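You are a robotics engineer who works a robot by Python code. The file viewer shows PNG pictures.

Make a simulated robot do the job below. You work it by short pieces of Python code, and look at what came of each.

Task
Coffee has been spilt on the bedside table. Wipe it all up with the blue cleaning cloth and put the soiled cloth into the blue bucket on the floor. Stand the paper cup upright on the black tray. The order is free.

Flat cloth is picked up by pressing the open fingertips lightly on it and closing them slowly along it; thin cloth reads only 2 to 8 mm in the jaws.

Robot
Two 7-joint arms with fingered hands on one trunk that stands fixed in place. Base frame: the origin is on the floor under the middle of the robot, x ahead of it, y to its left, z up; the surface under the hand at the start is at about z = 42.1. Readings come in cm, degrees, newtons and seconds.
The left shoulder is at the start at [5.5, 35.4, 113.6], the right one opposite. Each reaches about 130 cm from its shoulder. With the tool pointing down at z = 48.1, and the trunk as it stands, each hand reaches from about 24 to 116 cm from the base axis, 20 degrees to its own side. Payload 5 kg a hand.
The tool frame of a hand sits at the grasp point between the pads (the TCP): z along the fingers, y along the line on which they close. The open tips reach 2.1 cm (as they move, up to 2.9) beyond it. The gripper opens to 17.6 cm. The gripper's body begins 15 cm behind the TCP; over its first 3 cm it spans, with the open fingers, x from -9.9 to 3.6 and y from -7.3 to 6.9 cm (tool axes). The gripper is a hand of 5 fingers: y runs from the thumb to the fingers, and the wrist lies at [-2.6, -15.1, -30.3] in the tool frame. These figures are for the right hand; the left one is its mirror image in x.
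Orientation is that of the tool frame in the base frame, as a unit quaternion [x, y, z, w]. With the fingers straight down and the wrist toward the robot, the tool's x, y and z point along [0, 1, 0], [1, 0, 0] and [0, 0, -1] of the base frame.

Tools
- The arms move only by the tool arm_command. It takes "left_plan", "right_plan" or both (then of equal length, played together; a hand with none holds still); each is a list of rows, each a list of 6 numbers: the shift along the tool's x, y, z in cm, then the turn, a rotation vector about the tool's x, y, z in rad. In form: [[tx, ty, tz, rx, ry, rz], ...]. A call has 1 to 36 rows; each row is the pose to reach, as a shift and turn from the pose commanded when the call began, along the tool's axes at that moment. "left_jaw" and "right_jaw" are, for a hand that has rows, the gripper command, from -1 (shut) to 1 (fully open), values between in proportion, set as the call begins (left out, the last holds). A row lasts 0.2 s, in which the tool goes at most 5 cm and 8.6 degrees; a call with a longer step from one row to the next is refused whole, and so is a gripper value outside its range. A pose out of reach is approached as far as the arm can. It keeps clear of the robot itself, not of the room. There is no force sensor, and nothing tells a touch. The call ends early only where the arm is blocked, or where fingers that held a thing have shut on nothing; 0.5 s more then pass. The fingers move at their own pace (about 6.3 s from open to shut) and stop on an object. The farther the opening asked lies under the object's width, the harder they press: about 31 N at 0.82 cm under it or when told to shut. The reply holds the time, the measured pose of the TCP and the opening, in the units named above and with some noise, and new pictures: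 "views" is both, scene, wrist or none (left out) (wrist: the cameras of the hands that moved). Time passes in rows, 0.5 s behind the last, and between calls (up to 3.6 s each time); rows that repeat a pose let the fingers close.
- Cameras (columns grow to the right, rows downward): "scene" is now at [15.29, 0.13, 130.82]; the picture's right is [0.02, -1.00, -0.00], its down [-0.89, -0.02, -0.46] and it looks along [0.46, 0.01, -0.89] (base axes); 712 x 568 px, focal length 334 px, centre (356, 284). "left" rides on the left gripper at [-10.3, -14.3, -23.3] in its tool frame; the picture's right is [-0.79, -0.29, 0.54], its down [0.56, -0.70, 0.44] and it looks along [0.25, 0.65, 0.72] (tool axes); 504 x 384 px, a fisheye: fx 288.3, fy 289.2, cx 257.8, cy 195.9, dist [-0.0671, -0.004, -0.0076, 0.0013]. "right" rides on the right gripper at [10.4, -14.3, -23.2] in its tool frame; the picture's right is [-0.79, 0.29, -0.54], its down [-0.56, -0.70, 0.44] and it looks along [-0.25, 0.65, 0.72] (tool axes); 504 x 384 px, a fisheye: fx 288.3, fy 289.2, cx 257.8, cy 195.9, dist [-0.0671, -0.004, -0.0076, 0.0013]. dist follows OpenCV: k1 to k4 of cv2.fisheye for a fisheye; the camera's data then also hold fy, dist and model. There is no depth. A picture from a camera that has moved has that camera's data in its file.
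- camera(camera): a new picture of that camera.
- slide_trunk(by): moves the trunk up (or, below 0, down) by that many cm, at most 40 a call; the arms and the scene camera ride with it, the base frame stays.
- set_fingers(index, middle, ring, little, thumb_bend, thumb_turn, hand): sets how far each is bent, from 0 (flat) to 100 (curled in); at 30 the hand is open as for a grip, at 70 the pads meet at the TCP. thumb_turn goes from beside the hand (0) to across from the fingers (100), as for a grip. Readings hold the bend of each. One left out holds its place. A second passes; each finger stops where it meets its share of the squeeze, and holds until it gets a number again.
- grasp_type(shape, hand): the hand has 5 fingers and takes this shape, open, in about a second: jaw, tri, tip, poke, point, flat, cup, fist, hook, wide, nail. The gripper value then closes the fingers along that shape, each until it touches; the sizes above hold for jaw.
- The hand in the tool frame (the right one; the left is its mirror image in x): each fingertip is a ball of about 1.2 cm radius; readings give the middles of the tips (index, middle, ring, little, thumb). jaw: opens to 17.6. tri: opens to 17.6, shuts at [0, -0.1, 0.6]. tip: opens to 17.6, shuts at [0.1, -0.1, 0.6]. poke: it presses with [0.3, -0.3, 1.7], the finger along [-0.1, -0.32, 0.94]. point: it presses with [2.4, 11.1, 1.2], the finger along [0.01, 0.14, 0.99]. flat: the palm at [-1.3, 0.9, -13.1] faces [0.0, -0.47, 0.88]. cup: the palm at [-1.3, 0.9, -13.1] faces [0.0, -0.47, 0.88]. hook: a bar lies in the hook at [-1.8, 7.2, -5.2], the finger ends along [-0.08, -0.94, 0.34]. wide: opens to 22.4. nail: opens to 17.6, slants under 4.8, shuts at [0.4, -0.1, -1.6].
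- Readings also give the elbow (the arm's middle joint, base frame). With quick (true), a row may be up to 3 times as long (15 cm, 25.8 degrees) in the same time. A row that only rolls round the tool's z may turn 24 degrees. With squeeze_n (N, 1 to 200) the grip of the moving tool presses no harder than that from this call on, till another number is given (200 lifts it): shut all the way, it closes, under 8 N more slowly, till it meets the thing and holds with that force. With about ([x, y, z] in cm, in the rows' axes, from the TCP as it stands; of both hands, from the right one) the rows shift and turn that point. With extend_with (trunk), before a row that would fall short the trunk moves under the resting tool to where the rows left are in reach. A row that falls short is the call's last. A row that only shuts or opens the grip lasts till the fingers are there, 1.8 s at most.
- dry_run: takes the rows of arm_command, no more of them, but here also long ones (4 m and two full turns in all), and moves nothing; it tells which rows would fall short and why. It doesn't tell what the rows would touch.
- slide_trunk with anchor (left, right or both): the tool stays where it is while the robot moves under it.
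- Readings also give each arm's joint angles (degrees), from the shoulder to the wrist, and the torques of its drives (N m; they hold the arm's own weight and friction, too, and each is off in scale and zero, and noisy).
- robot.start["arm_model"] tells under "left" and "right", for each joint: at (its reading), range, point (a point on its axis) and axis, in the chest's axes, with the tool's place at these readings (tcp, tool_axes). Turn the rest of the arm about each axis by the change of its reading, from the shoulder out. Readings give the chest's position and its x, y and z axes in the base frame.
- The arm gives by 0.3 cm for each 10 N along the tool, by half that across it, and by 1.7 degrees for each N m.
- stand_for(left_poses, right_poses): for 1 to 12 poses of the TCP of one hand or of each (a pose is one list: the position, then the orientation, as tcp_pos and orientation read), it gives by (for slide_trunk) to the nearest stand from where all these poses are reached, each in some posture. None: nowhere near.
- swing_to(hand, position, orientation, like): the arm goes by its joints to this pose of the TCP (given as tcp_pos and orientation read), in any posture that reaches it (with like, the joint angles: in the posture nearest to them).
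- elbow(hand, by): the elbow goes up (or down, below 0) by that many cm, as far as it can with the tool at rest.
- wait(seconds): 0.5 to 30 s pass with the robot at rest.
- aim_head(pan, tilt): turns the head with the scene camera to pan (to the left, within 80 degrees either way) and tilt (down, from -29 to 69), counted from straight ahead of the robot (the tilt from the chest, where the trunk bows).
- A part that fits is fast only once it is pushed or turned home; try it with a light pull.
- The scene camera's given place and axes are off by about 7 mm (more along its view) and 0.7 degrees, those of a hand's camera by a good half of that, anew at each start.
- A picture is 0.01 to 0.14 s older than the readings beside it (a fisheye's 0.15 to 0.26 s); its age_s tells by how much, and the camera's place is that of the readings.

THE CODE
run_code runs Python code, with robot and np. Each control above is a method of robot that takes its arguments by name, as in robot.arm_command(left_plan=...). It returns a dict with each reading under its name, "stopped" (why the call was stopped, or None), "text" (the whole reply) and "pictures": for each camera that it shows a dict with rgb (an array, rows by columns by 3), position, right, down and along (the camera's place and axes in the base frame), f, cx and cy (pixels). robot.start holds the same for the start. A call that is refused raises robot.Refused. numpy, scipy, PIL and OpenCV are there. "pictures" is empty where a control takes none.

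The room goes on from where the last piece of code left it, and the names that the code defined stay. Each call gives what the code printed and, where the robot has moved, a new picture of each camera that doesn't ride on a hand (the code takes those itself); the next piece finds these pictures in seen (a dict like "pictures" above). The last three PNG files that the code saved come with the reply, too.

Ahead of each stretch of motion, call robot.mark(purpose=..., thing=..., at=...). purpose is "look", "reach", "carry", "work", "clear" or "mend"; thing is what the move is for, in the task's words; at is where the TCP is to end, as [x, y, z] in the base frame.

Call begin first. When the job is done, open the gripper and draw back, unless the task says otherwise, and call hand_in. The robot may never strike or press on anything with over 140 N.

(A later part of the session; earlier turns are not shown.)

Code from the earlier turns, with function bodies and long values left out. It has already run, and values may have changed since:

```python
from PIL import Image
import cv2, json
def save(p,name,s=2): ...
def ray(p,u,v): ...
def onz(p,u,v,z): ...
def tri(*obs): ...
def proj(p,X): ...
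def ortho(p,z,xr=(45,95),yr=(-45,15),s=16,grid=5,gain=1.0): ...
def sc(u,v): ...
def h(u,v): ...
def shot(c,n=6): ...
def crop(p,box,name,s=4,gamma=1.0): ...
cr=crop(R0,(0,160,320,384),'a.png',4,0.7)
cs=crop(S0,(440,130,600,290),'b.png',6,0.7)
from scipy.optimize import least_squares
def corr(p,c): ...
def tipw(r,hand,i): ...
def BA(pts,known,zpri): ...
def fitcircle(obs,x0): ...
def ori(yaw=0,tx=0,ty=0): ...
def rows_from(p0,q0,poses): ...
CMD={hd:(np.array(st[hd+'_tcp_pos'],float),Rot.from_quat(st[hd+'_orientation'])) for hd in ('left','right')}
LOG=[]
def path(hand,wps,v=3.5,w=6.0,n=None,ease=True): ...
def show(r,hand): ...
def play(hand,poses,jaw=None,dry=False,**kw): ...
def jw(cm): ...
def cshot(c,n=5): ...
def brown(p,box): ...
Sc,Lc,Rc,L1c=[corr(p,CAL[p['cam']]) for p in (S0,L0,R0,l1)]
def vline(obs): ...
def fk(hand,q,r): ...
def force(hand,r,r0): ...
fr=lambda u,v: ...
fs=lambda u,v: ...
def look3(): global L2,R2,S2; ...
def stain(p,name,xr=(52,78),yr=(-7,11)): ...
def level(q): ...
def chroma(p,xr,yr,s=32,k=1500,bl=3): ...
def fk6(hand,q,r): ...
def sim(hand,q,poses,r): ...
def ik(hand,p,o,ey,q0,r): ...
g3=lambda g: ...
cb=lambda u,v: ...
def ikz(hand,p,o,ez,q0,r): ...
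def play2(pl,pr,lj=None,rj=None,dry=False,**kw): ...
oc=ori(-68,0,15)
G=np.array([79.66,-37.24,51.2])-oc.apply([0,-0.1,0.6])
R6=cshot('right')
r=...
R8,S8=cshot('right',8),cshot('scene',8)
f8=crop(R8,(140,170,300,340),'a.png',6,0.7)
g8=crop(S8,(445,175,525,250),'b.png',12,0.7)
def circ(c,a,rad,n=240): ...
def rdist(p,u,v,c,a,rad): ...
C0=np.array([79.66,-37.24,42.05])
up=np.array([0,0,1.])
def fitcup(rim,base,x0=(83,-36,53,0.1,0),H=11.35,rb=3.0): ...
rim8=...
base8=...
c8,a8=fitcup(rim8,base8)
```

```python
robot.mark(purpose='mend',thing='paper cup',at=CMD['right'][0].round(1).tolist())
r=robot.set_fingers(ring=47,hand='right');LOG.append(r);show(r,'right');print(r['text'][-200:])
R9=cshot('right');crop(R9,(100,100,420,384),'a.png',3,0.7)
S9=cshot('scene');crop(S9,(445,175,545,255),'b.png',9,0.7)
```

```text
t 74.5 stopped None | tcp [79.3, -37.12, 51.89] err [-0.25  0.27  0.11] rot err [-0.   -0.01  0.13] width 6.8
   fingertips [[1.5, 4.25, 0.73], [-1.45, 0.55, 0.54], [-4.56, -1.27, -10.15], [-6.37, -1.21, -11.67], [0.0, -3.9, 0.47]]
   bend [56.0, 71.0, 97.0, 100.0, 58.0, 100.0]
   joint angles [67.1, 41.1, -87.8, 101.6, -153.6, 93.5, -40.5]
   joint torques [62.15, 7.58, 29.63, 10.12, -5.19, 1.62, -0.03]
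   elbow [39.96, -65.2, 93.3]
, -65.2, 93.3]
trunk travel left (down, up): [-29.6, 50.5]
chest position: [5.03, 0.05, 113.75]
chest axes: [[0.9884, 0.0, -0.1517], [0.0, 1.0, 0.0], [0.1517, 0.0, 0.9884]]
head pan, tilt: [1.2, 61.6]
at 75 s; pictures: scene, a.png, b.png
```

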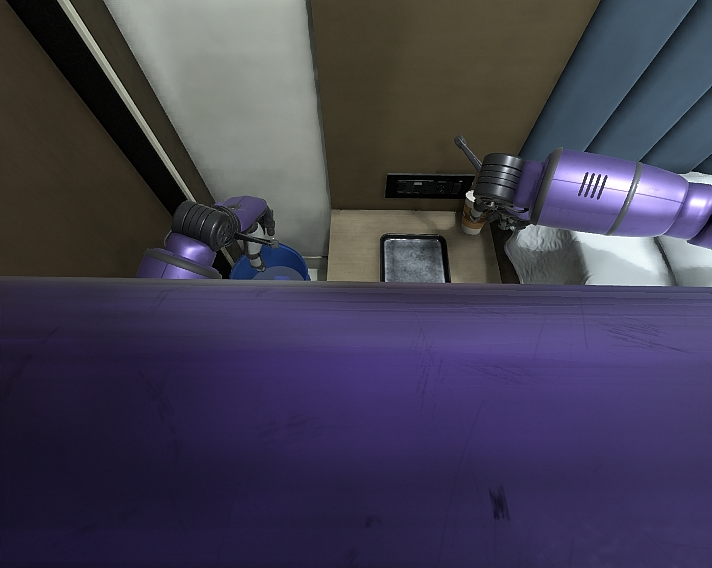

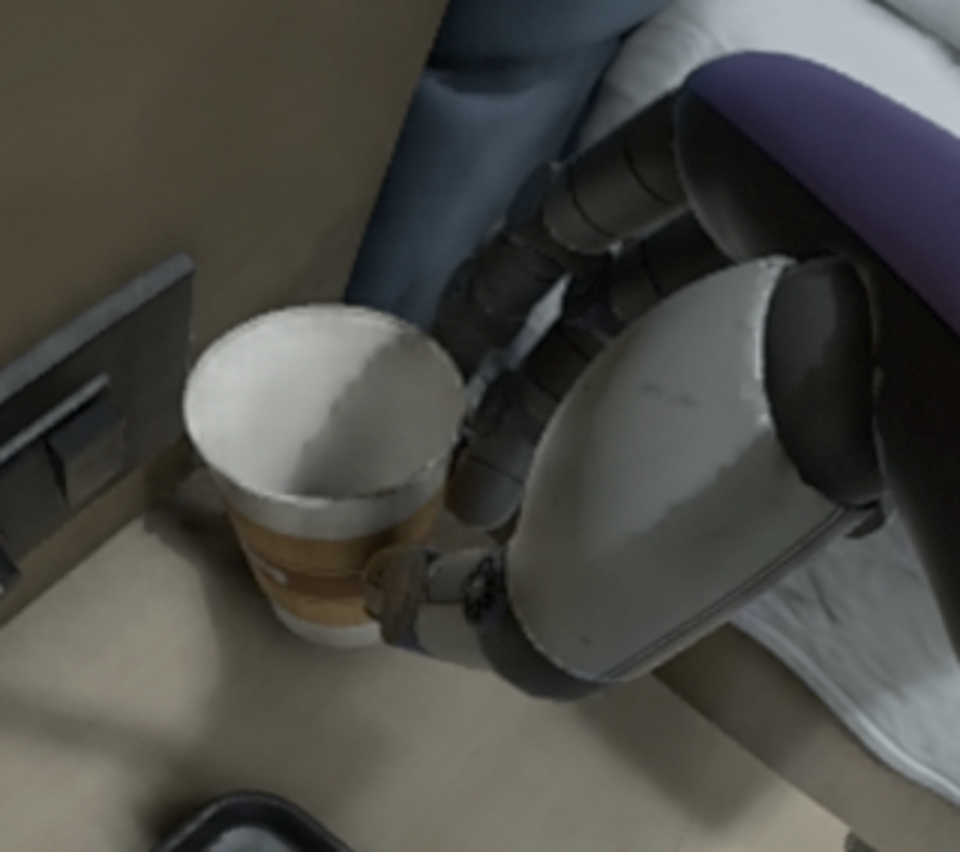

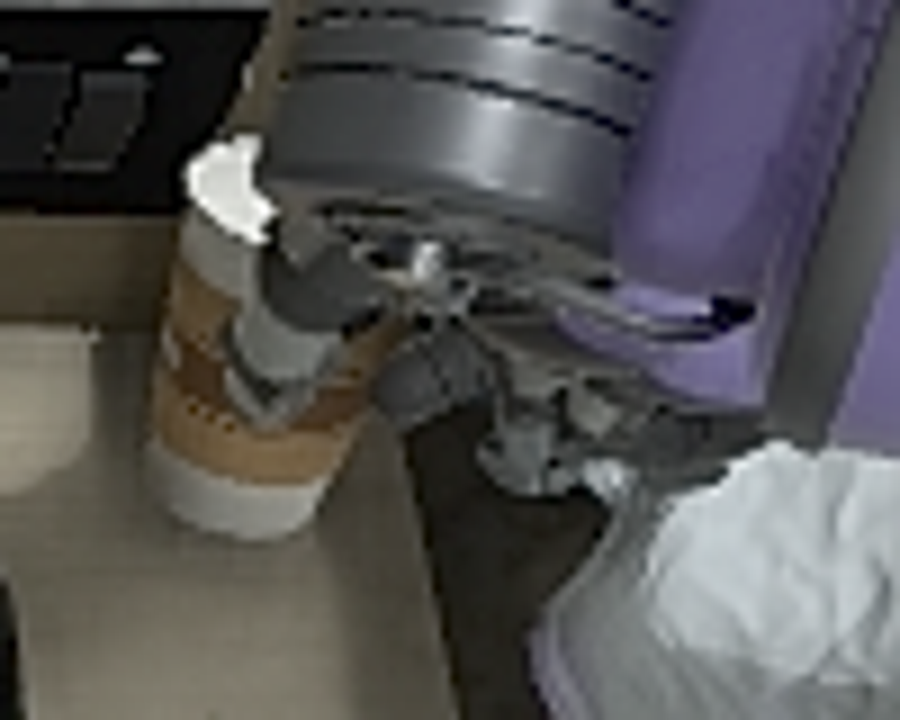

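```python
print(r['text']);print(play('right',[CMD['right']],dry=True))
```

```text
time: 74.5
left_tcp_pos: [70.03, 29.01, 45.95]
left_orientation: [0.707, 0.707, -0.002, 0.0]
left_grip_width: 9.98
left_shape: jaw
left_bend: [47.0, 47.0, 47.0, 47.0, 47.0, 100.0]
left_fingertips: [[-1.03, 6.26, 0.66], [1.97, 6.3, 0.71], [4.77, 6.29, 0.03], [7.37, 6.8, -2.1], [-0.11, -6.5, 0.58]]
left_joint angles: [11.0, 13.3, -15.3, 110.6, 2.1, -74.0, 19.5]
left_joint torques: [38.95, 3.35, 7.81, 32.51, -1.54, 4.66, 0.03]
left_elbow: [11.6, 45.97, 65.16]
right_tcp_pos: [79.3, -37.12, 51.89]
right_orientation: [0.973, 0.188, 0.128, -0.025]
right_grip_width: 6.8
right_shape: fingers
right_bend: [56.0, 71.0, 97.0, 100.0, 58.0, 100.0]
right_fingertips: [[1.5, 4.25, 0.73], [-1.45, 0.55, 0.54], [-4.56, -1.27, -10.15], [-6.37, -1.21, -11.67], [0.0, -3.9, 0.47]]
right_joint angles: [67.1, 41.1, -87.8, 101.6, -153.6, 93.5, -40.5]
right_joint torques: [62.15, 7.58, 29.63, 10.12, -5.19, 1.62, -0.03]
right_elbow: [39.96, -65.2, 93.3]
trunk travel left (down, up): [-29.6, 50.5]
chest position: [5.03, 0.05, 113.75]
chest axes: [[0.9884, 0.0, -0.1517], [0.0, 1.0, 0.0], [0.1517, 0.0, 0.9884]]
head pan, tilt: [1.2, 61.6]
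every row is in reach
right fingertips at the last pose, as now bent (base frame): [[82.6, -40.6, 51.7], [78.4, -38.3, 50.9], [72.5, -38.8, 60.5], [70.5, -39.7, 61.6], [78.1, -33.7, 51.4]]
at 75 s; pictures: scene
```

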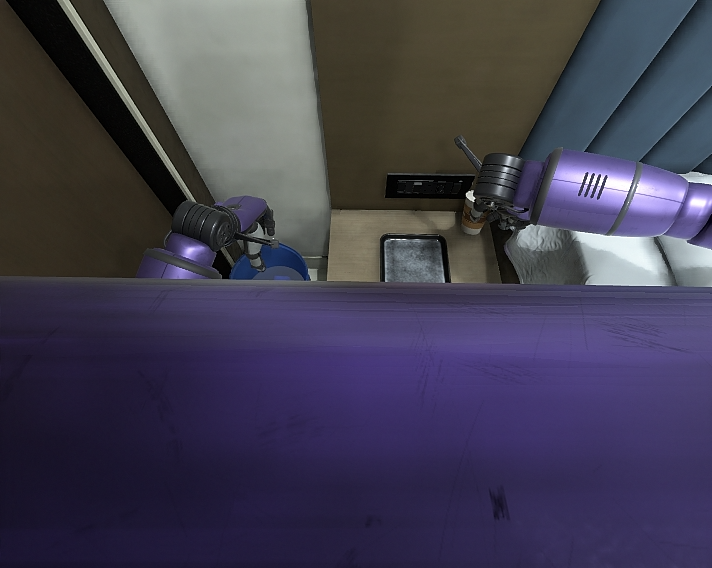

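```python
robot.mark(purpose='mend',thing='paper cup',at=CMD['right'][0].round(1).tolist())
G2=G+[0,1.0,0]
r=play('right',path('right',[(G2,oc)],n=16,ease=False),jaw=jw(12.4))
R9=cshot('right',8);f9=crop(R9,(120,150,340,384),'a.png',5,0.7)
S9=cshot('scene',8);g9=crop(S9,(445,175,545,255),'b.png',9,0.7)
```

```text
t 79.3 stopped None | tcp [79.53, -36.45, 51.87] err [-0.02 -0.06  0.09] rot err [ 0.01 -0.01  0.02] width 12.49
   fingertips [[1.6, 7.49, 0.6], [-1.56, 7.38, 0.75], [-4.3, -1.24, -9.67], [-6.25, -1.38, -10.84], [0.02, -7.61, 0.49]]
   bend [42.0, 42.0, 95.0, 96.0, 41.0, 99.0]
   joint angles [67.1, 40.2, -87.8, 101.3, -153.6, 94.0, -40.2]
   joint torques [61.22, 8.3, 28.58, 10.15, -4.88, 2.37, -0.09]
   elbow [40.53, -64.69, 93.24]
at 79 s; pictures: scene, a.png, b.png
```

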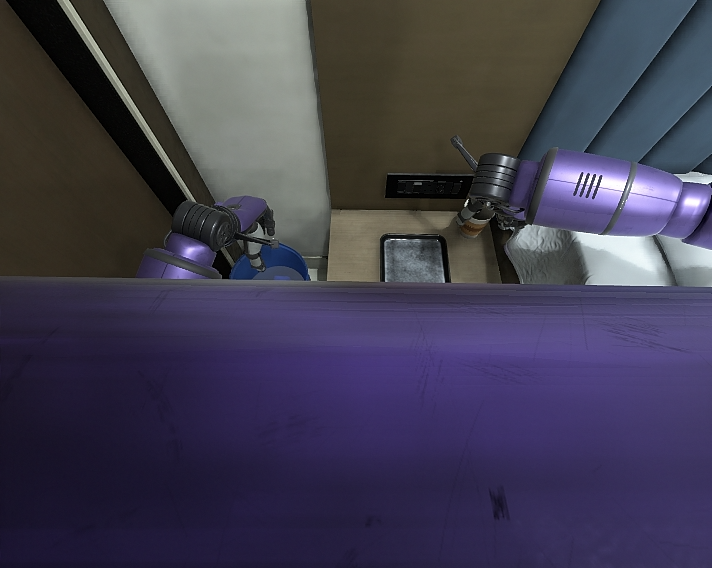

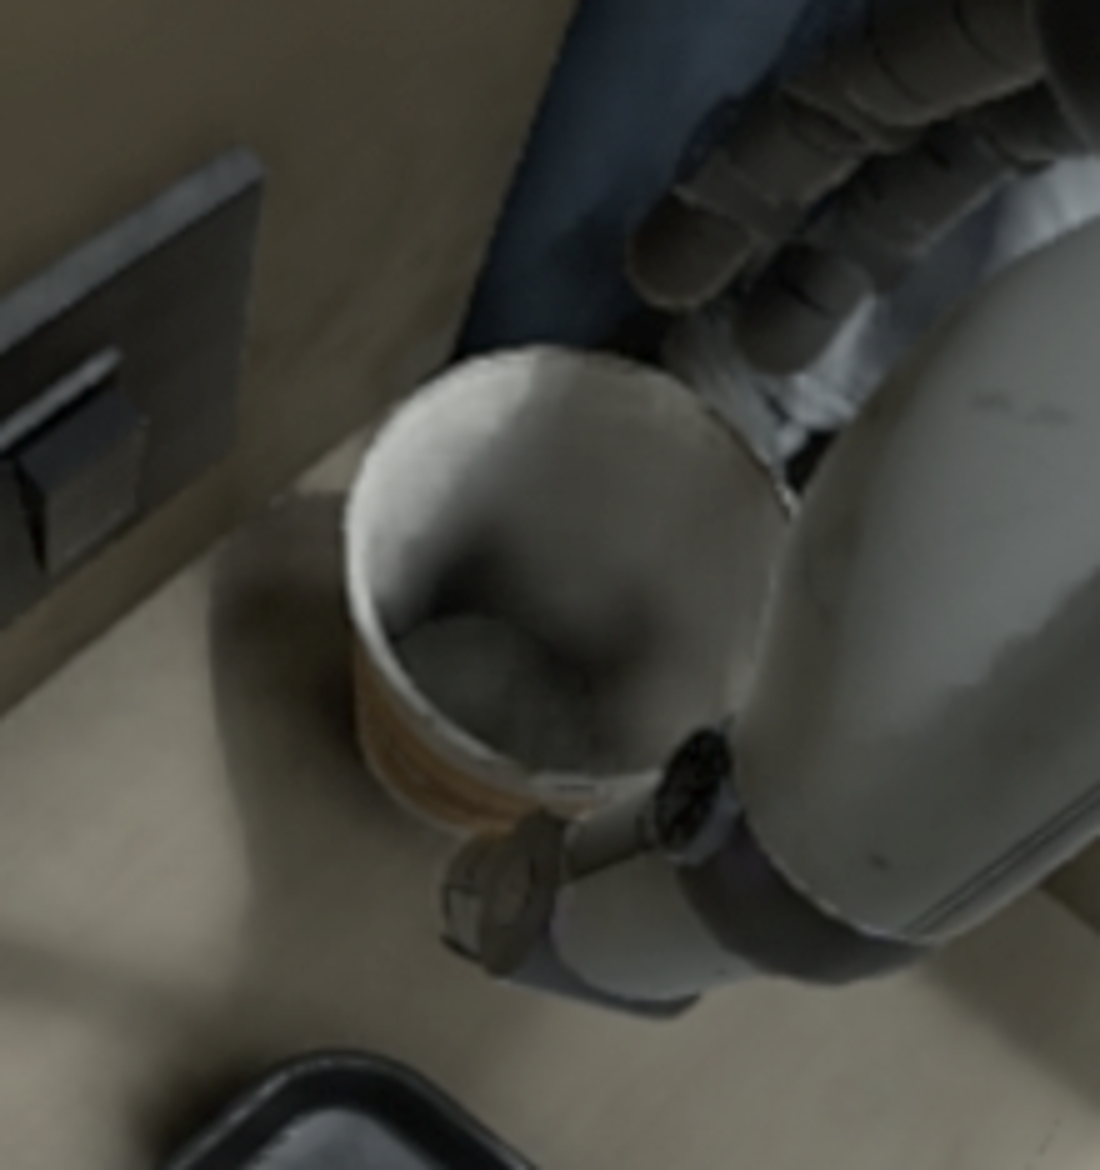

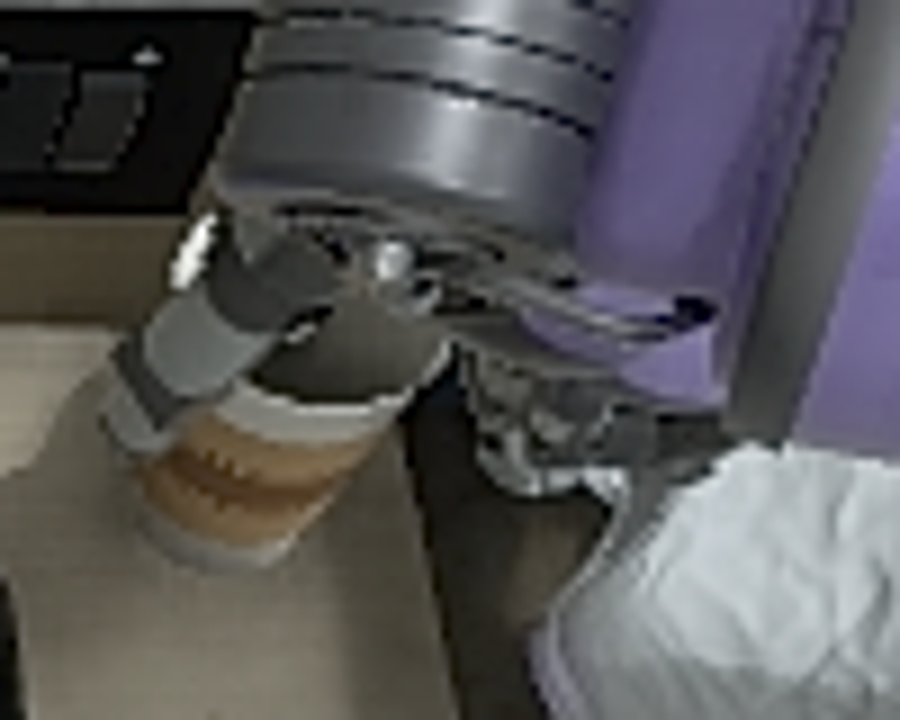

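```python
rim9=[(R9,*f9(*a)) for a in [(344,530),(365,445),(445,370),(540,343),(650,365),(735,425),(797,505),(630,790),(530,790),(440,745),(370,655)]]+[(S9,*g9(*a)) for a in [(172,275),(190,228),(455,345),(410,395),(340,415),(255,398)]]
c9,a9=fitcup(rim9,[(S9,*g9(*a)) for a in [(160,552),(225,572),(275,562)]]+[(R9,*f9(*a)) for a in [(400,800),(445,832)]],x0=(80,-35,53,0,0),rb=2.9)
o=least_squares(lambda x:[rdist(p,u,v,np.r_[x[:2],53.4],up,x[2]) for p,u,v in rim9[:11]],[80,-35,4.6]);print(o.x.round(2),o.fun.round(2))
# overlay of a cone model on the earlier side view
im=np.array(Image.fromarray((255*(L1c['rgb'][20:130,275:380]/255.)**.7).astype(np.uint8)).resize((1050,1100),Image.BICUBIC))
for z,rad in ((53.4,4.6),(52.4,4.25),(51.3,4.1),(49,3.8),(46,3.4),(42.05,2.85)):
    uv=(proj(L1c,circ(np.array([79.66,-37.22,z]),up,rad))-[275,20]+.5)*10
    cv2.polylines(im,[uv.astype(np.int32)],True,(0,255,0),1)
Image.fromarray(im).save('a.png')
```

```text
rim c [ 79.99 -34.5   53.37] axis [-0.002  0.003  1.   ] tilt 0.2 base c [ 80.01 -34.54  42.02] low 42.01 xmax 84.59 res [-0.01  0.06  0.01  0.04 -0.03 -0.15 -0.05 -0.08  0.12  0.15  0.04 -0.2
 -0.05  0.16  0.01  0.   -0.03 -0.22 -0.14  0.23  0.07  0.2 ]
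[ 80.01 -34.41   4.6 ] [-0.08  0.   -0.01  0.06  0.03 -0.07  0.03 -0.1   0.08  0.09 -0.03]
at 79 s; pictures: a.png
```

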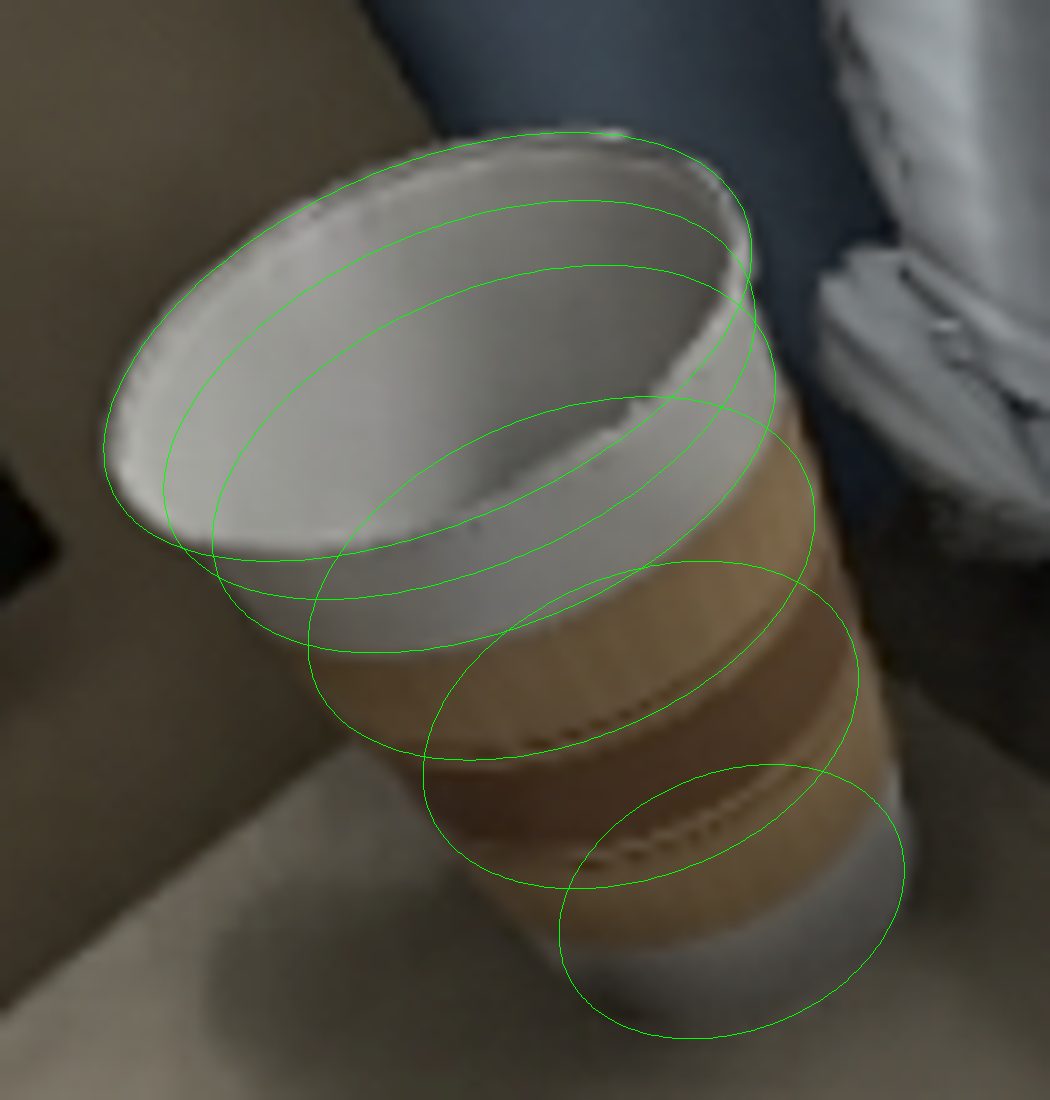

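```python
oc2=ori(-66,0,4)
G3=np.array([80.0,-34.45,51.1])-oc2.apply([0,-0.15,0.6])
pr=path('right',[(G3,oc2)],n=6);t=play('right',pr,dry=True);print(t)
if 'every row' in t:
    robot.mark(purpose='mend',thing='paper cup',at=G3.round(1).tolist())
    r=play('right',pr)
    if not r['stopped'] and np.linalg.norm(np.array(r['right_tcp_pos'])-G3)<0.3:
        r=play('right',[CMD['right']],jaw=jw(7.7),squeeze_n=4)
R9=cshot('right',8);f9=crop(R9,(120,150,340,384),'a.png',5,0.7)
S9=cshot('scene',8);g9=crop(S9,(445,175,545,255),'b.png',9,0.7)
print(play('right',[CMD['right']],dry=True))
```

```text
every row is in reach
right fingertips at the last pose, as now bent (base frame): [[84.5, -40.8, 51.2], [81.6, -41.9, 51.0], [74.9, -35.5, 61.2], [72.9, -36.2, 62.2], [76.9, -27.6, 51.3]]
t 80.8 stopped None | tcp [79.95, -34.66, 51.86] err [-0.07 -0.06  0.16] rot err [-0.11 -0.16 -0.15] width 12.5
   fingertips [[1.6, 7.49, 0.6], [-1.56, 7.38, 0.75], [-4.3, -1.24, -9.67], [-6.25, -1.38, -10.84], [0.02, -7.61, 0.49]]
   bend [42.0, 42.0, 95.0, 96.0, 41.0, 99.0]
   joint angles [73.0, 34.3, -91.6, 93.6, -143.4, 97.2, -48.3]
   joint torques [65.33, 5.13, 28.16, 7.77, -4.21, 2.95, -0.04]
   elbow [44.76, -60.46, 95.11]
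t 82.5 stopped None | tcp [79.94, -34.66, 51.89] err [-0.08 -0.06  0.19] rot err [ 0.09  0.   -0.15] width 7.61
   fingertips [[1.45, 4.96, 0.66], [-1.45, 4.96, 0.68], [-4.36, -1.18, -10.55], [-6.34, -1.21, -11.42], [0.02, -5.39, 0.55]]
   bend [53.0, 53.0, 98.0, 99.0, 53.0, 100.0]
   joint angles [73.0, 34.3, -91.5, 93.8, -143.4, 97.2, -48.3]
   joint torques [66.87, 5.0, 28.56, 8.47, -4.15, 2.81, -0.02]
   elbow [44.76, -60.46, 95.11]
every row is in reach
right fingertips at the last pose, as now bent (base frame): [[83.4, -38.5, 51.2], [80.6, -39.7, 51.0], [74.8, -35.5, 62.0], [72.9, -36.3, 63.0], [77.8, -29.6, 51.2]]
at 83 s; pictures: scene, a.png, b.png
```

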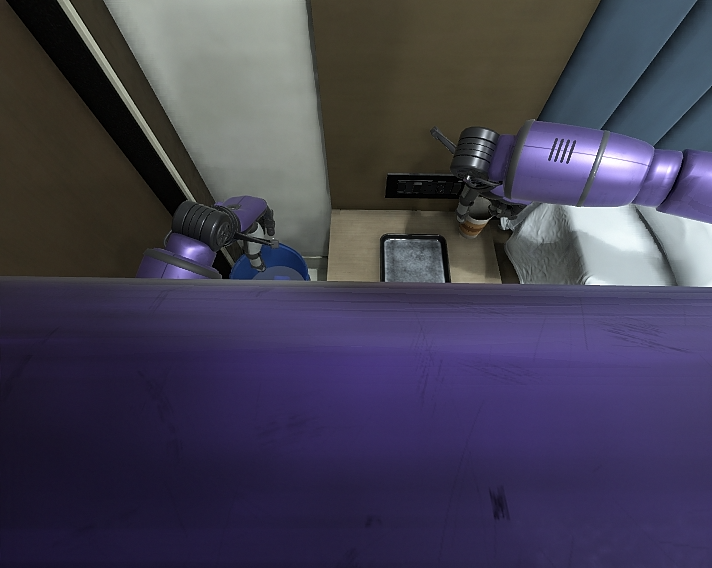

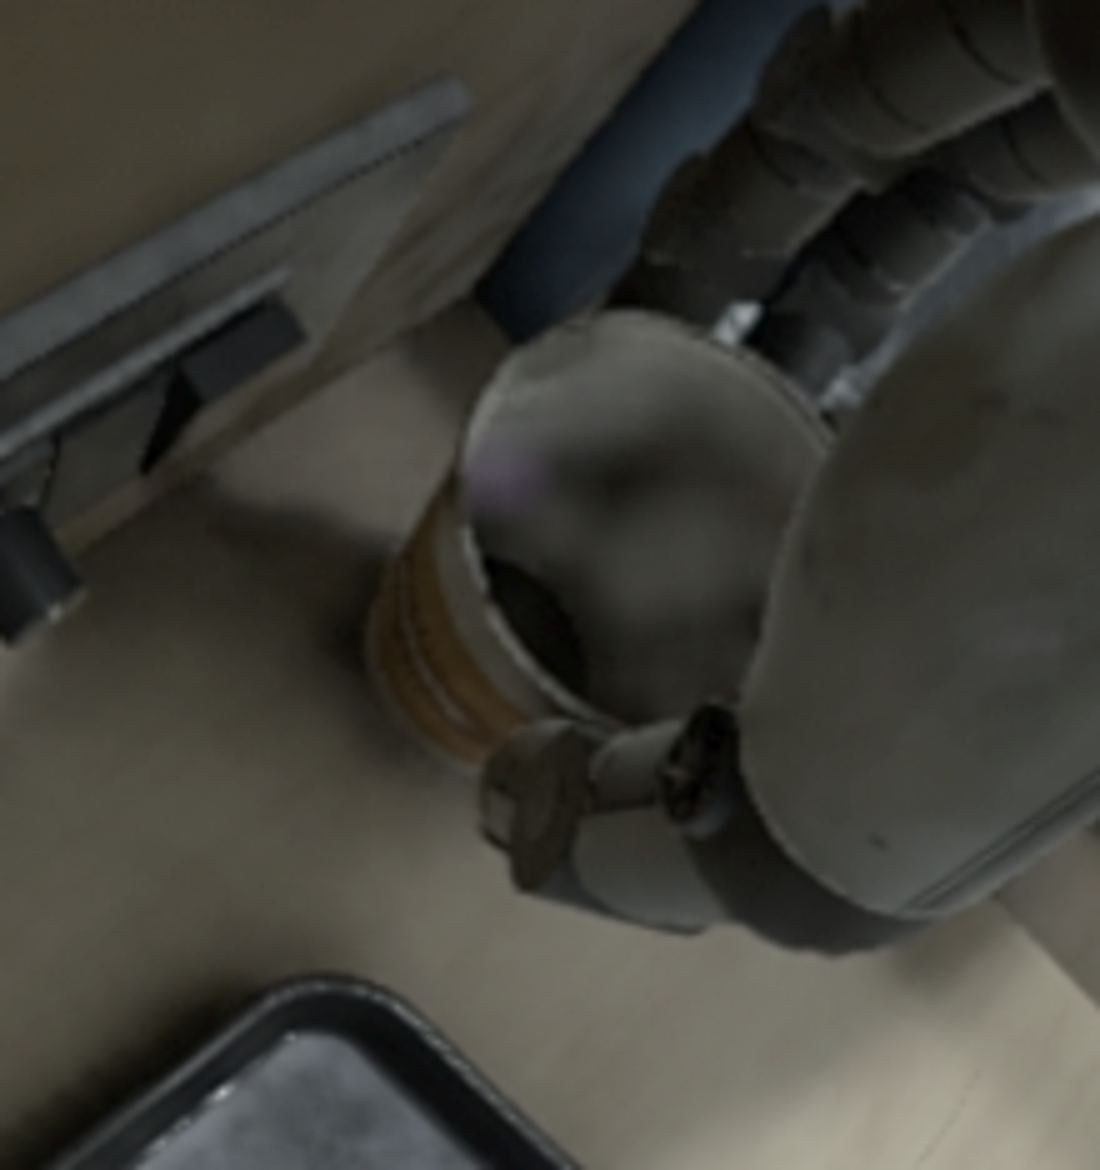

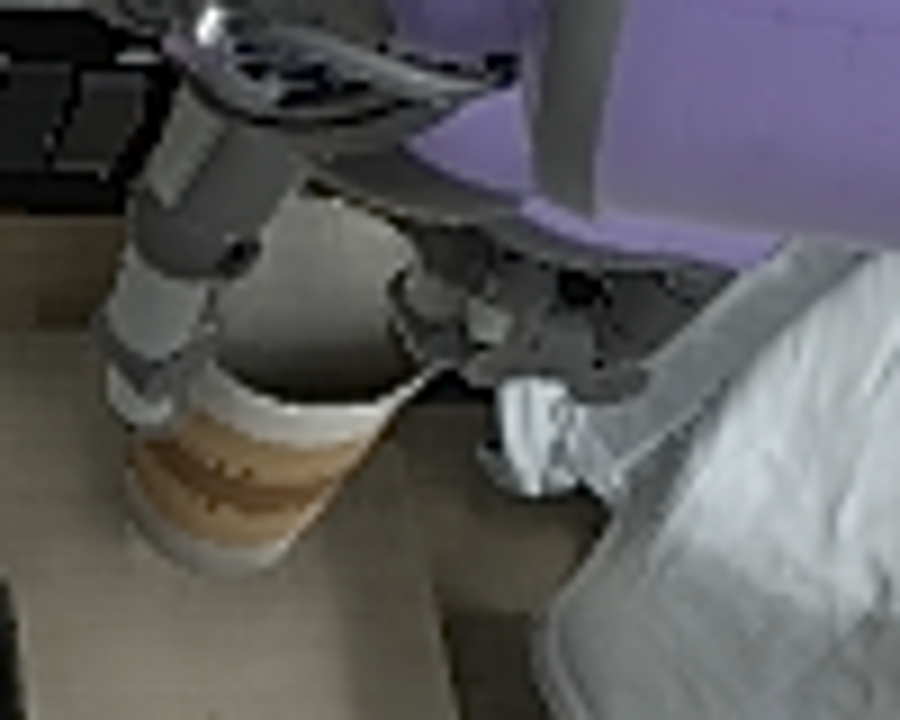

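```python
robot.mark(purpose='reach',thing='paper cup',at=G3.round(1).tolist())
r=play('right',[CMD['right']],jaw=jw(7.35),squeeze_n=4)
R10=cshot('right',8);f9=crop(R10,(120,150,340,384),'a.png',5,0.7)
S10=cshot('scene',8);g9=crop(S10,(445,175,545,255),'b.png',9,0.7)
for yaw in (-66,-40,-20):
    o3=ori(yaw,0,4);T=np.array([66,-16.2,51.9])-o3.apply([0,-0.15,0.6])
    print(yaw,play('right',path('right',[(G3+[-0.7,0.3,4.5],oc2),(T+[0,0,4],o3),(T,o3)],v=2),dry=True).split('\n')[0])
```

```text
t 83.2 stopped None | tcp [79.94, -34.65, 51.88] err [-0.08 -0.05  0.18] rot err [ 0.09  0.   -0.15] width 7.61
   fingertips [[1.49, 4.9, 0.71], [-1.53, 4.89, 0.64], [-4.36, -1.05, -10.82], [-6.42, -1.22, -11.72], [0.06, -5.3, 0.52]]
   bend [53.0, 54.0, 100.0, 100.0, 52.0, 100.0]
   joint angles [73.0, 34.3, -91.5, 93.8, -143.4, 97.2, -48.3]
   joint torques [66.38, 5.31, 28.4, 7.83, -4.26, 2.86, 0.0]
   elbow [44.76, -60.46, 95.11]
-66 every row is in reach
-40 every row is in reach
-20 every row is in reach
at 83 s; pictures: scene, a.png, b.png
```

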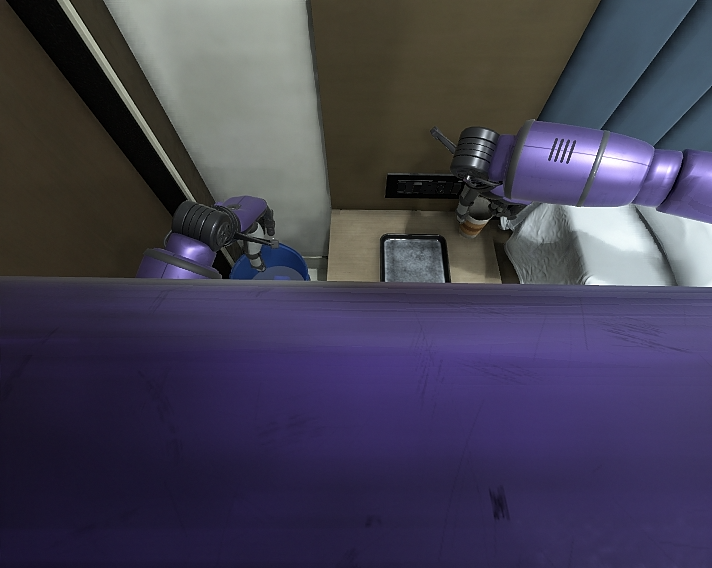

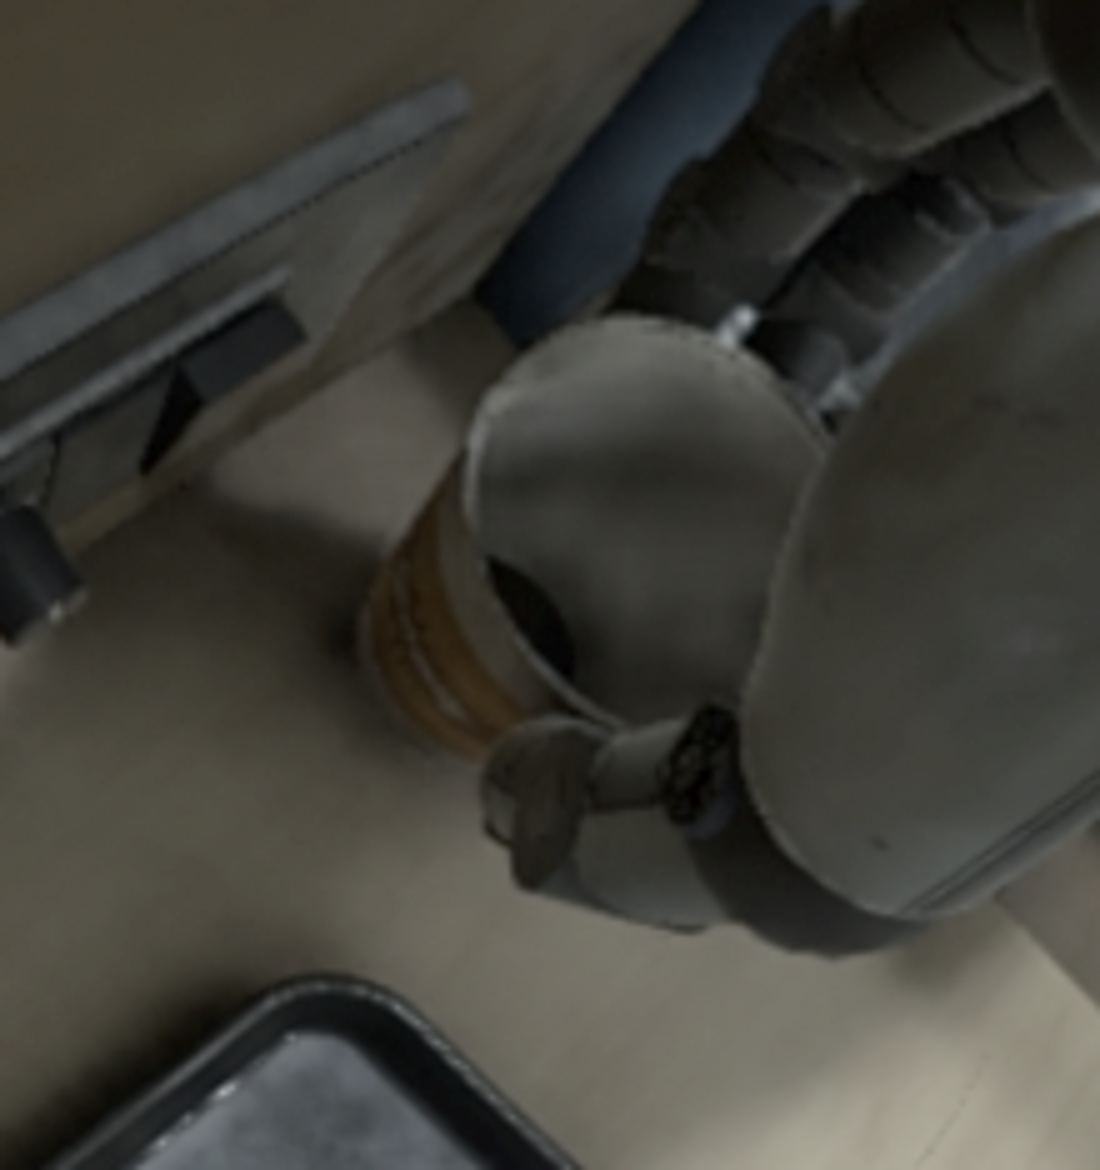

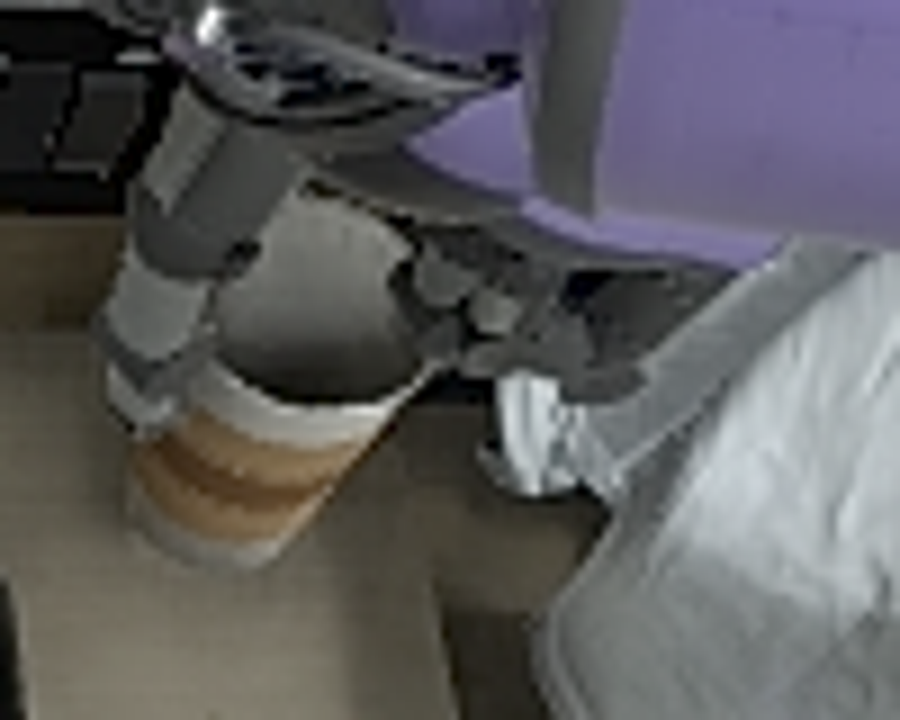

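```python
robot.mark(purpose='carry',thing='paper cup',at=[66.5,-16.3,52.4])
r=play('right',path('right',[(G3+[-0.3,0.1,2],oc2),(G3+[-2,0.8,4.8],oc2)],v=1.1))
R10=cshot('right',8);f9=crop(R10,(120,150,340,384),'a.png',5,0.7)
S10=cshot('scene',8);g9=crop(S10,(445,175,545,255),'b.png',9,0.7)
```

```text
t 85.1 stopped None | tcp [77.99, -33.72, 56.53] err [-0.03  0.08  0.03] rot err [ 0.09  0.   -0.15] width 7.38
   fingertips [[1.49, 4.9, 0.71], [-1.5, 4.83, 0.68], [-4.31, -1.08, -10.61], [-6.29, -1.31, -11.51], [-0.01, -5.2, 0.45]]
   bend [53.0, 54.0, 99.0, 100.0, 53.0, 100.0]
   joint angles [77.8, 35.8, -94.1, 99.9, -139.1, 100.5, -45.2]
   joint torques [66.27, 3.97, 29.95, 7.16, -4.07, 3.16, -0.02]
   elbow [45.2, -61.79, 98.86]
at 85 s; pictures: scene, a.png, b.png
```

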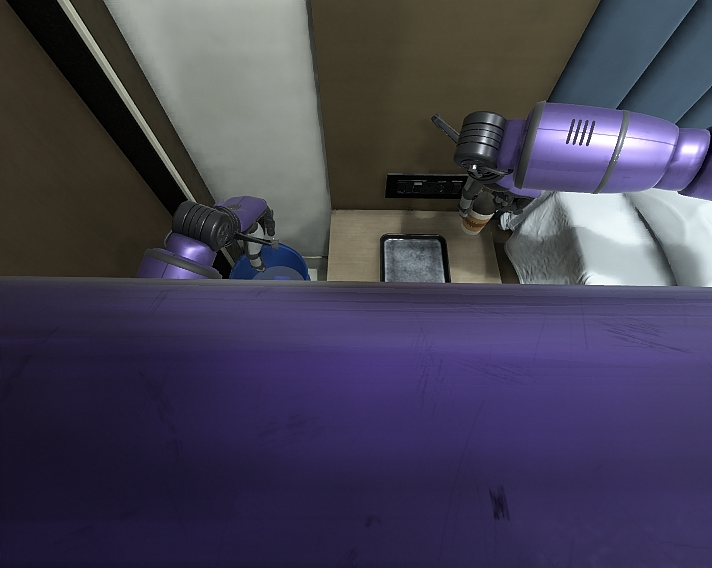

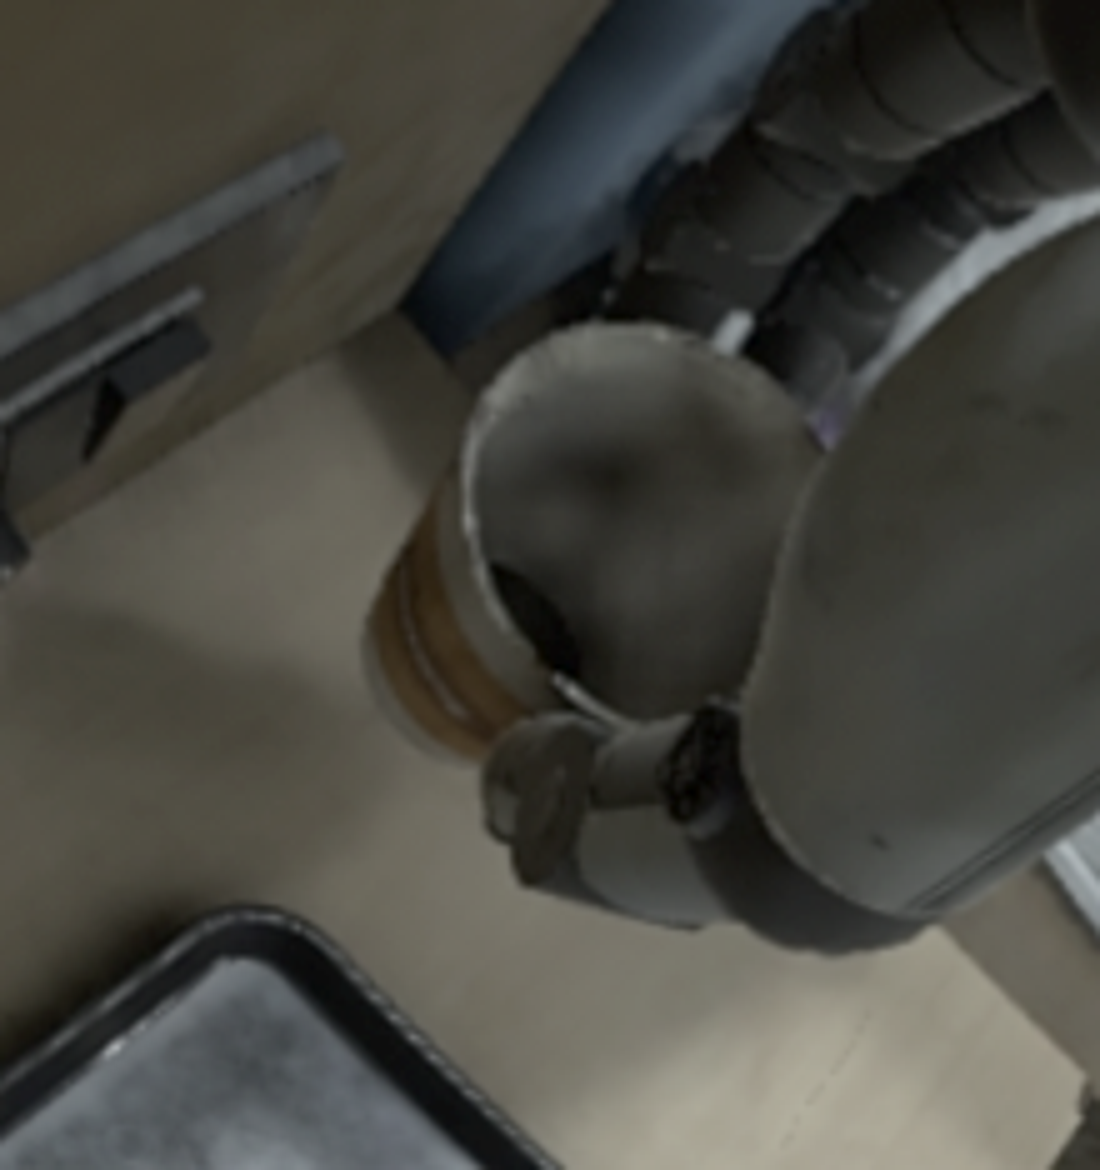

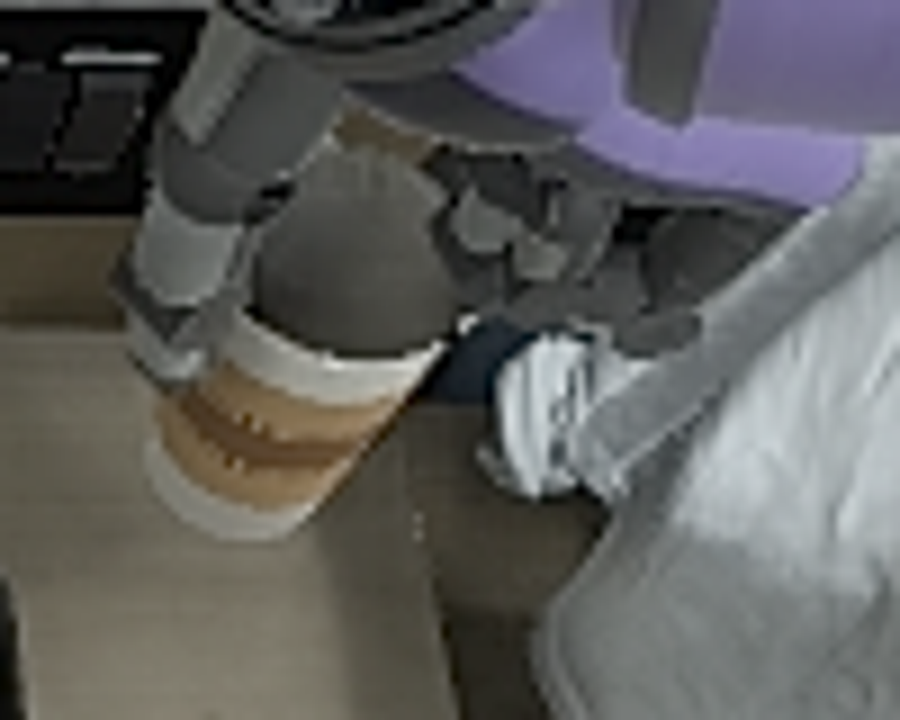

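```python
o3=ori(-35,0,4);T=np.array([66.6,-16.3,52.4])
pr=path('right',[([72,-24,57],ori(-50,0,4)),(T+[0.5,-0.7,3.5],ori(-37,0,4)),(T+[0,0,0.9],o3)],v=1.5,w=3)
t=play('right',pr,dry=True);print(len(pr),t)
if 'every row' in t:
    robot.mark(purpose='carry',thing='paper cup',at=T.tolist())
    r=play('right',pr)
    R11=cshot('right',8);f11=crop(R11,(100,130,360,384),'a.png',4,0.7)
    S11=cshot('scene',8);g11=crop(S11,(365,205,465,290),'b.png',9,0.7)
```

```text
18 every row is in reach
right fingertips at the last pose, as now bent (base frame): [[71.4, -17.8, 52.8], [69.6, -20.2, 52.6], [62.7, -19.8, 63.7], [61.4, -21.3, 64.6], [62.3, -13.3, 52.9]]
t 89.2 stopped None | tcp [66.39, -16.25, 53.58] err [-0.21  0.05  0.28] rot err [ 0.29 -0.1   0.09] width 7.24
   fingertips [[1.49, 4.9, 0.71], [-1.5, 4.83, 0.68], [-4.29, -1.15, -9.99], [-6.37, -1.44, -11.11], [0.03, -5.25, 0.63]]
   bend [53.0, 54.0, 96.0, 97.0, 53.0, 100.0]
   joint angles [79.2, 27.8, -106.3, 113.6, -147.7, 95.7, -48.9]
   joint torques [58.5, -1.05, 28.47, 9.07, -4.43, 2.68, 0.04]
   elbow [48.43, -55.74, 98.03]
at 89 s; pictures: scene, a.png, b.png
```

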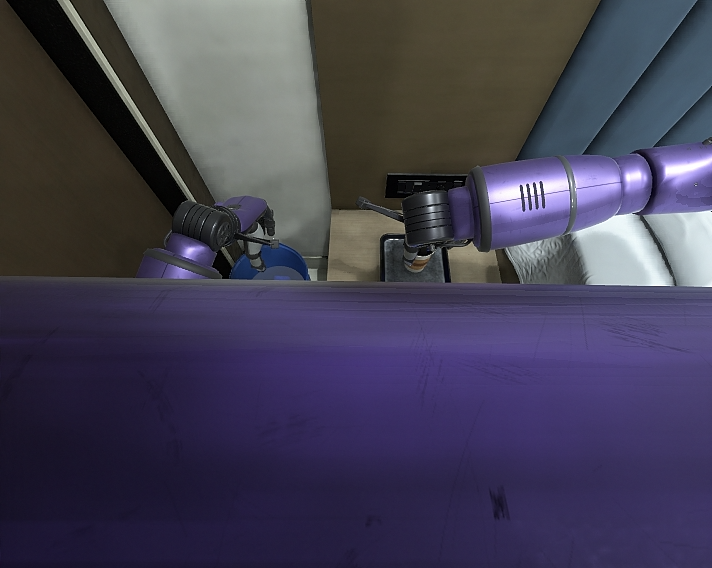

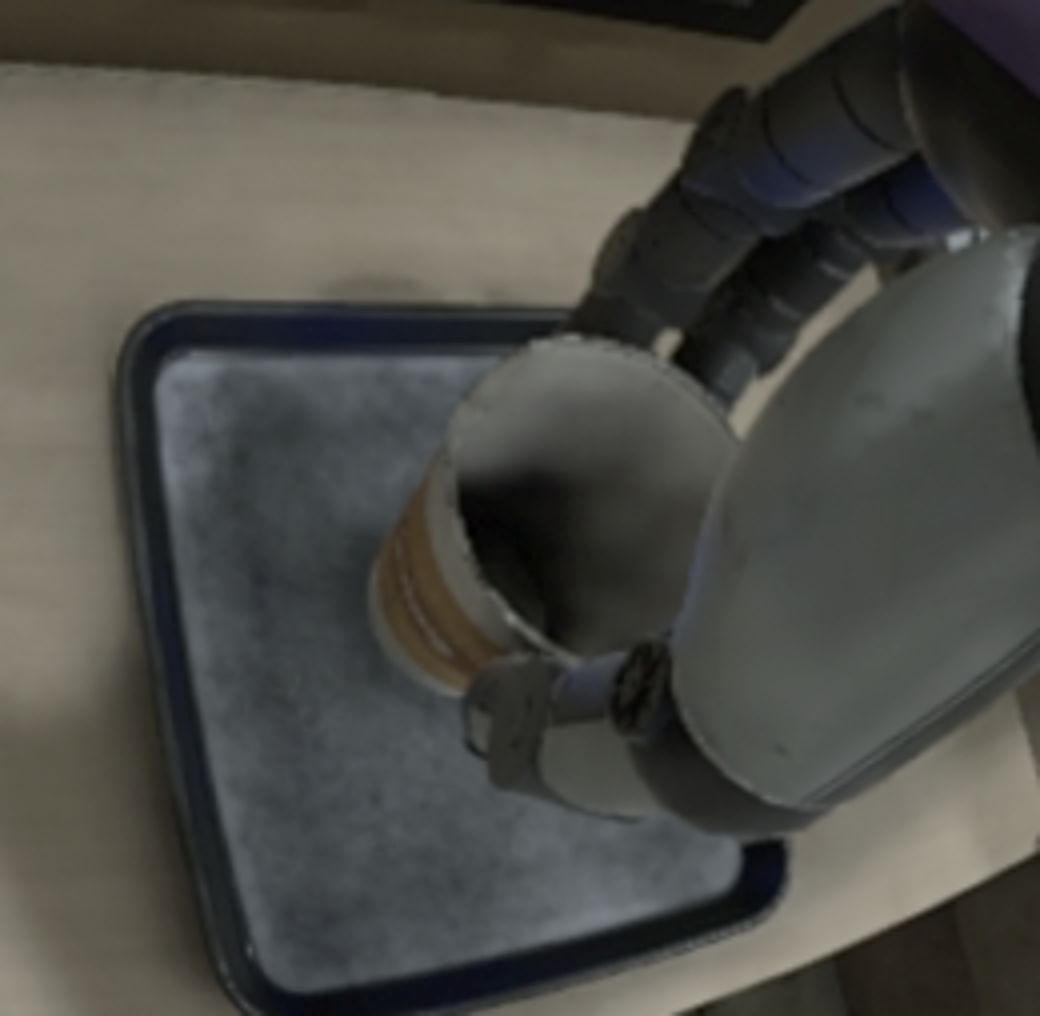

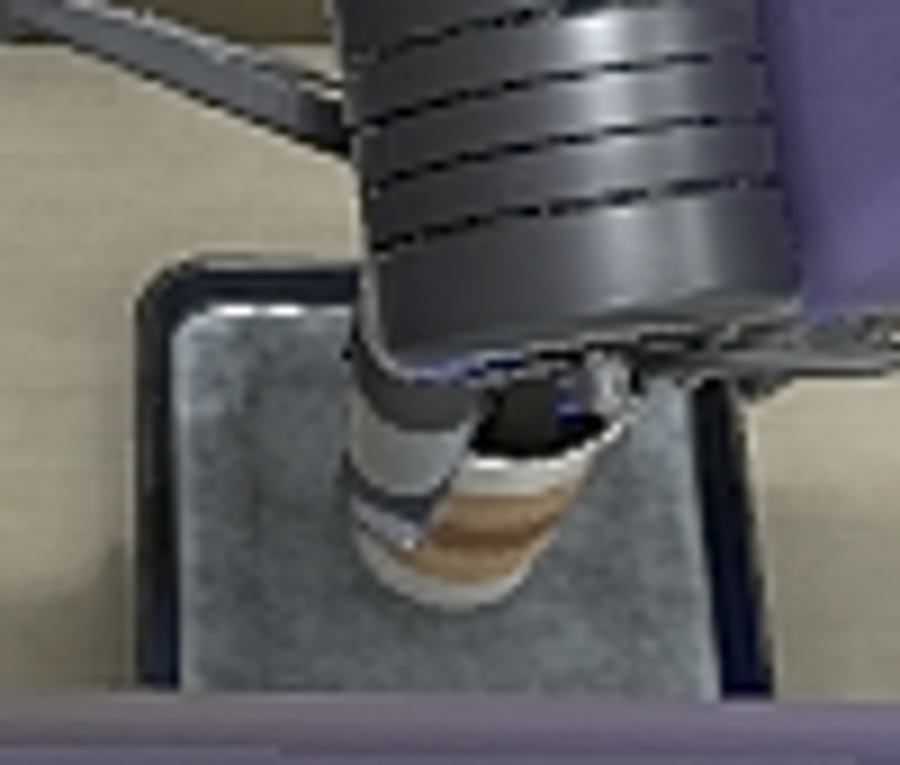

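```python
c11,a11=fitcup([(R11,*f11(*a)) for a in [(446,455),(462,395),(520,347),(575,336),(650,358),(720,410),(462,550),(510,625),(560,657)]]+[(S11,*g11(*a)) for a in [(480,462),(540,467),(595,445),(625,415)]],[(R11,*f11(*a)) for a in [(368,600),(380,648),(415,682),(450,698)]]+[(S11,*g11(*a)) for a in [(368,568),(405,600),(460,612),(510,595)]],x0=(66,-16,55,0,0),rb=2.9)
if a11[2]>0.995:
    robot.mark(purpose='carry',thing='paper cup',at=[66.6,-16.3,52.2])
    r=play('right',path('right',[([66.6,-16.3,52.2],o3)],n=4))
    robot.mark(purpose='clear',thing='paper cup',at=[66.6,-16.3,52.2])
    r=play('right',[CMD['right']],jaw=jw(12))
    R12=cshot('right',8);crop(R12,(100,130,360,384),'a.png',4,0.7)
    S12=cshot('scene',8);crop(S12,(365,205,465,290),'b.png',9,0.7)
```

```text
rim c [ 66.71 -16.08  54.47] axis [0.023 0.006 1.   ] tilt 1.4 base c [ 66.45 -16.14  43.12] low 43.05 xmax 71.31 res [-0.14 -0.09 -0.22 -0.28 -0.42 -0.3  -0.11  0.02 -0.04 -0.37 -0.13 -0.1
 -0.1   0.13  0.14  0.04  0.09 -0.32 -0.37 -0.18  0.11]
t 90.4 stopped None | tcp [66.48, -16.21, 52.28] err [-0.12  0.09  0.08] rot err [0.08 0.05 0.33] width 7.24
   fingertips [[1.49, 4.9, 0.71], [-1.5, 4.83, 0.68], [-4.4, -1.24, -10.01], [-6.39, -1.35, -11.01], [0.03, -5.25, 0.63]]
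   bend [53.0, 54.0, 96.0, 97.0, 53.0, 100.0]
   joint angles [78.4, 27.6, -107.0, 112.9, -148.9, 95.1, -48.4]
   joint torques [58.08, 0.09, 27.7, 9.67, -4.4, 2.75, 0.03]
   elbow [48.28, -55.2, 97.24]
t 91.8 stopped None | tcp [66.5, -16.21, 52.29] err [-0.1   0.09  0.09] rot err [0.08 0.05 0.33] width 12.16
   fingertips [[1.48, 7.22, 0.71], [-1.58, 7.18, 0.7], [-4.27, -1.18, -9.68], [-6.26, -1.38, -10.76], [0.04, -7.41, 0.6]]
   bend [43.0, 43.0, 95.0, 96.0, 42.0, 99.0]
   joint angles [78.4, 27.6, -107.0, 112.9, -148.9, 95.1, -48.3]
   joint torques [58.23, 0.15, 27.62, 9.76, -4.22, 2.83, -0.09]
   elbow [48.28, -55.2, 97.24]
at 92 s; pictures: scene, a.png, b.png
```

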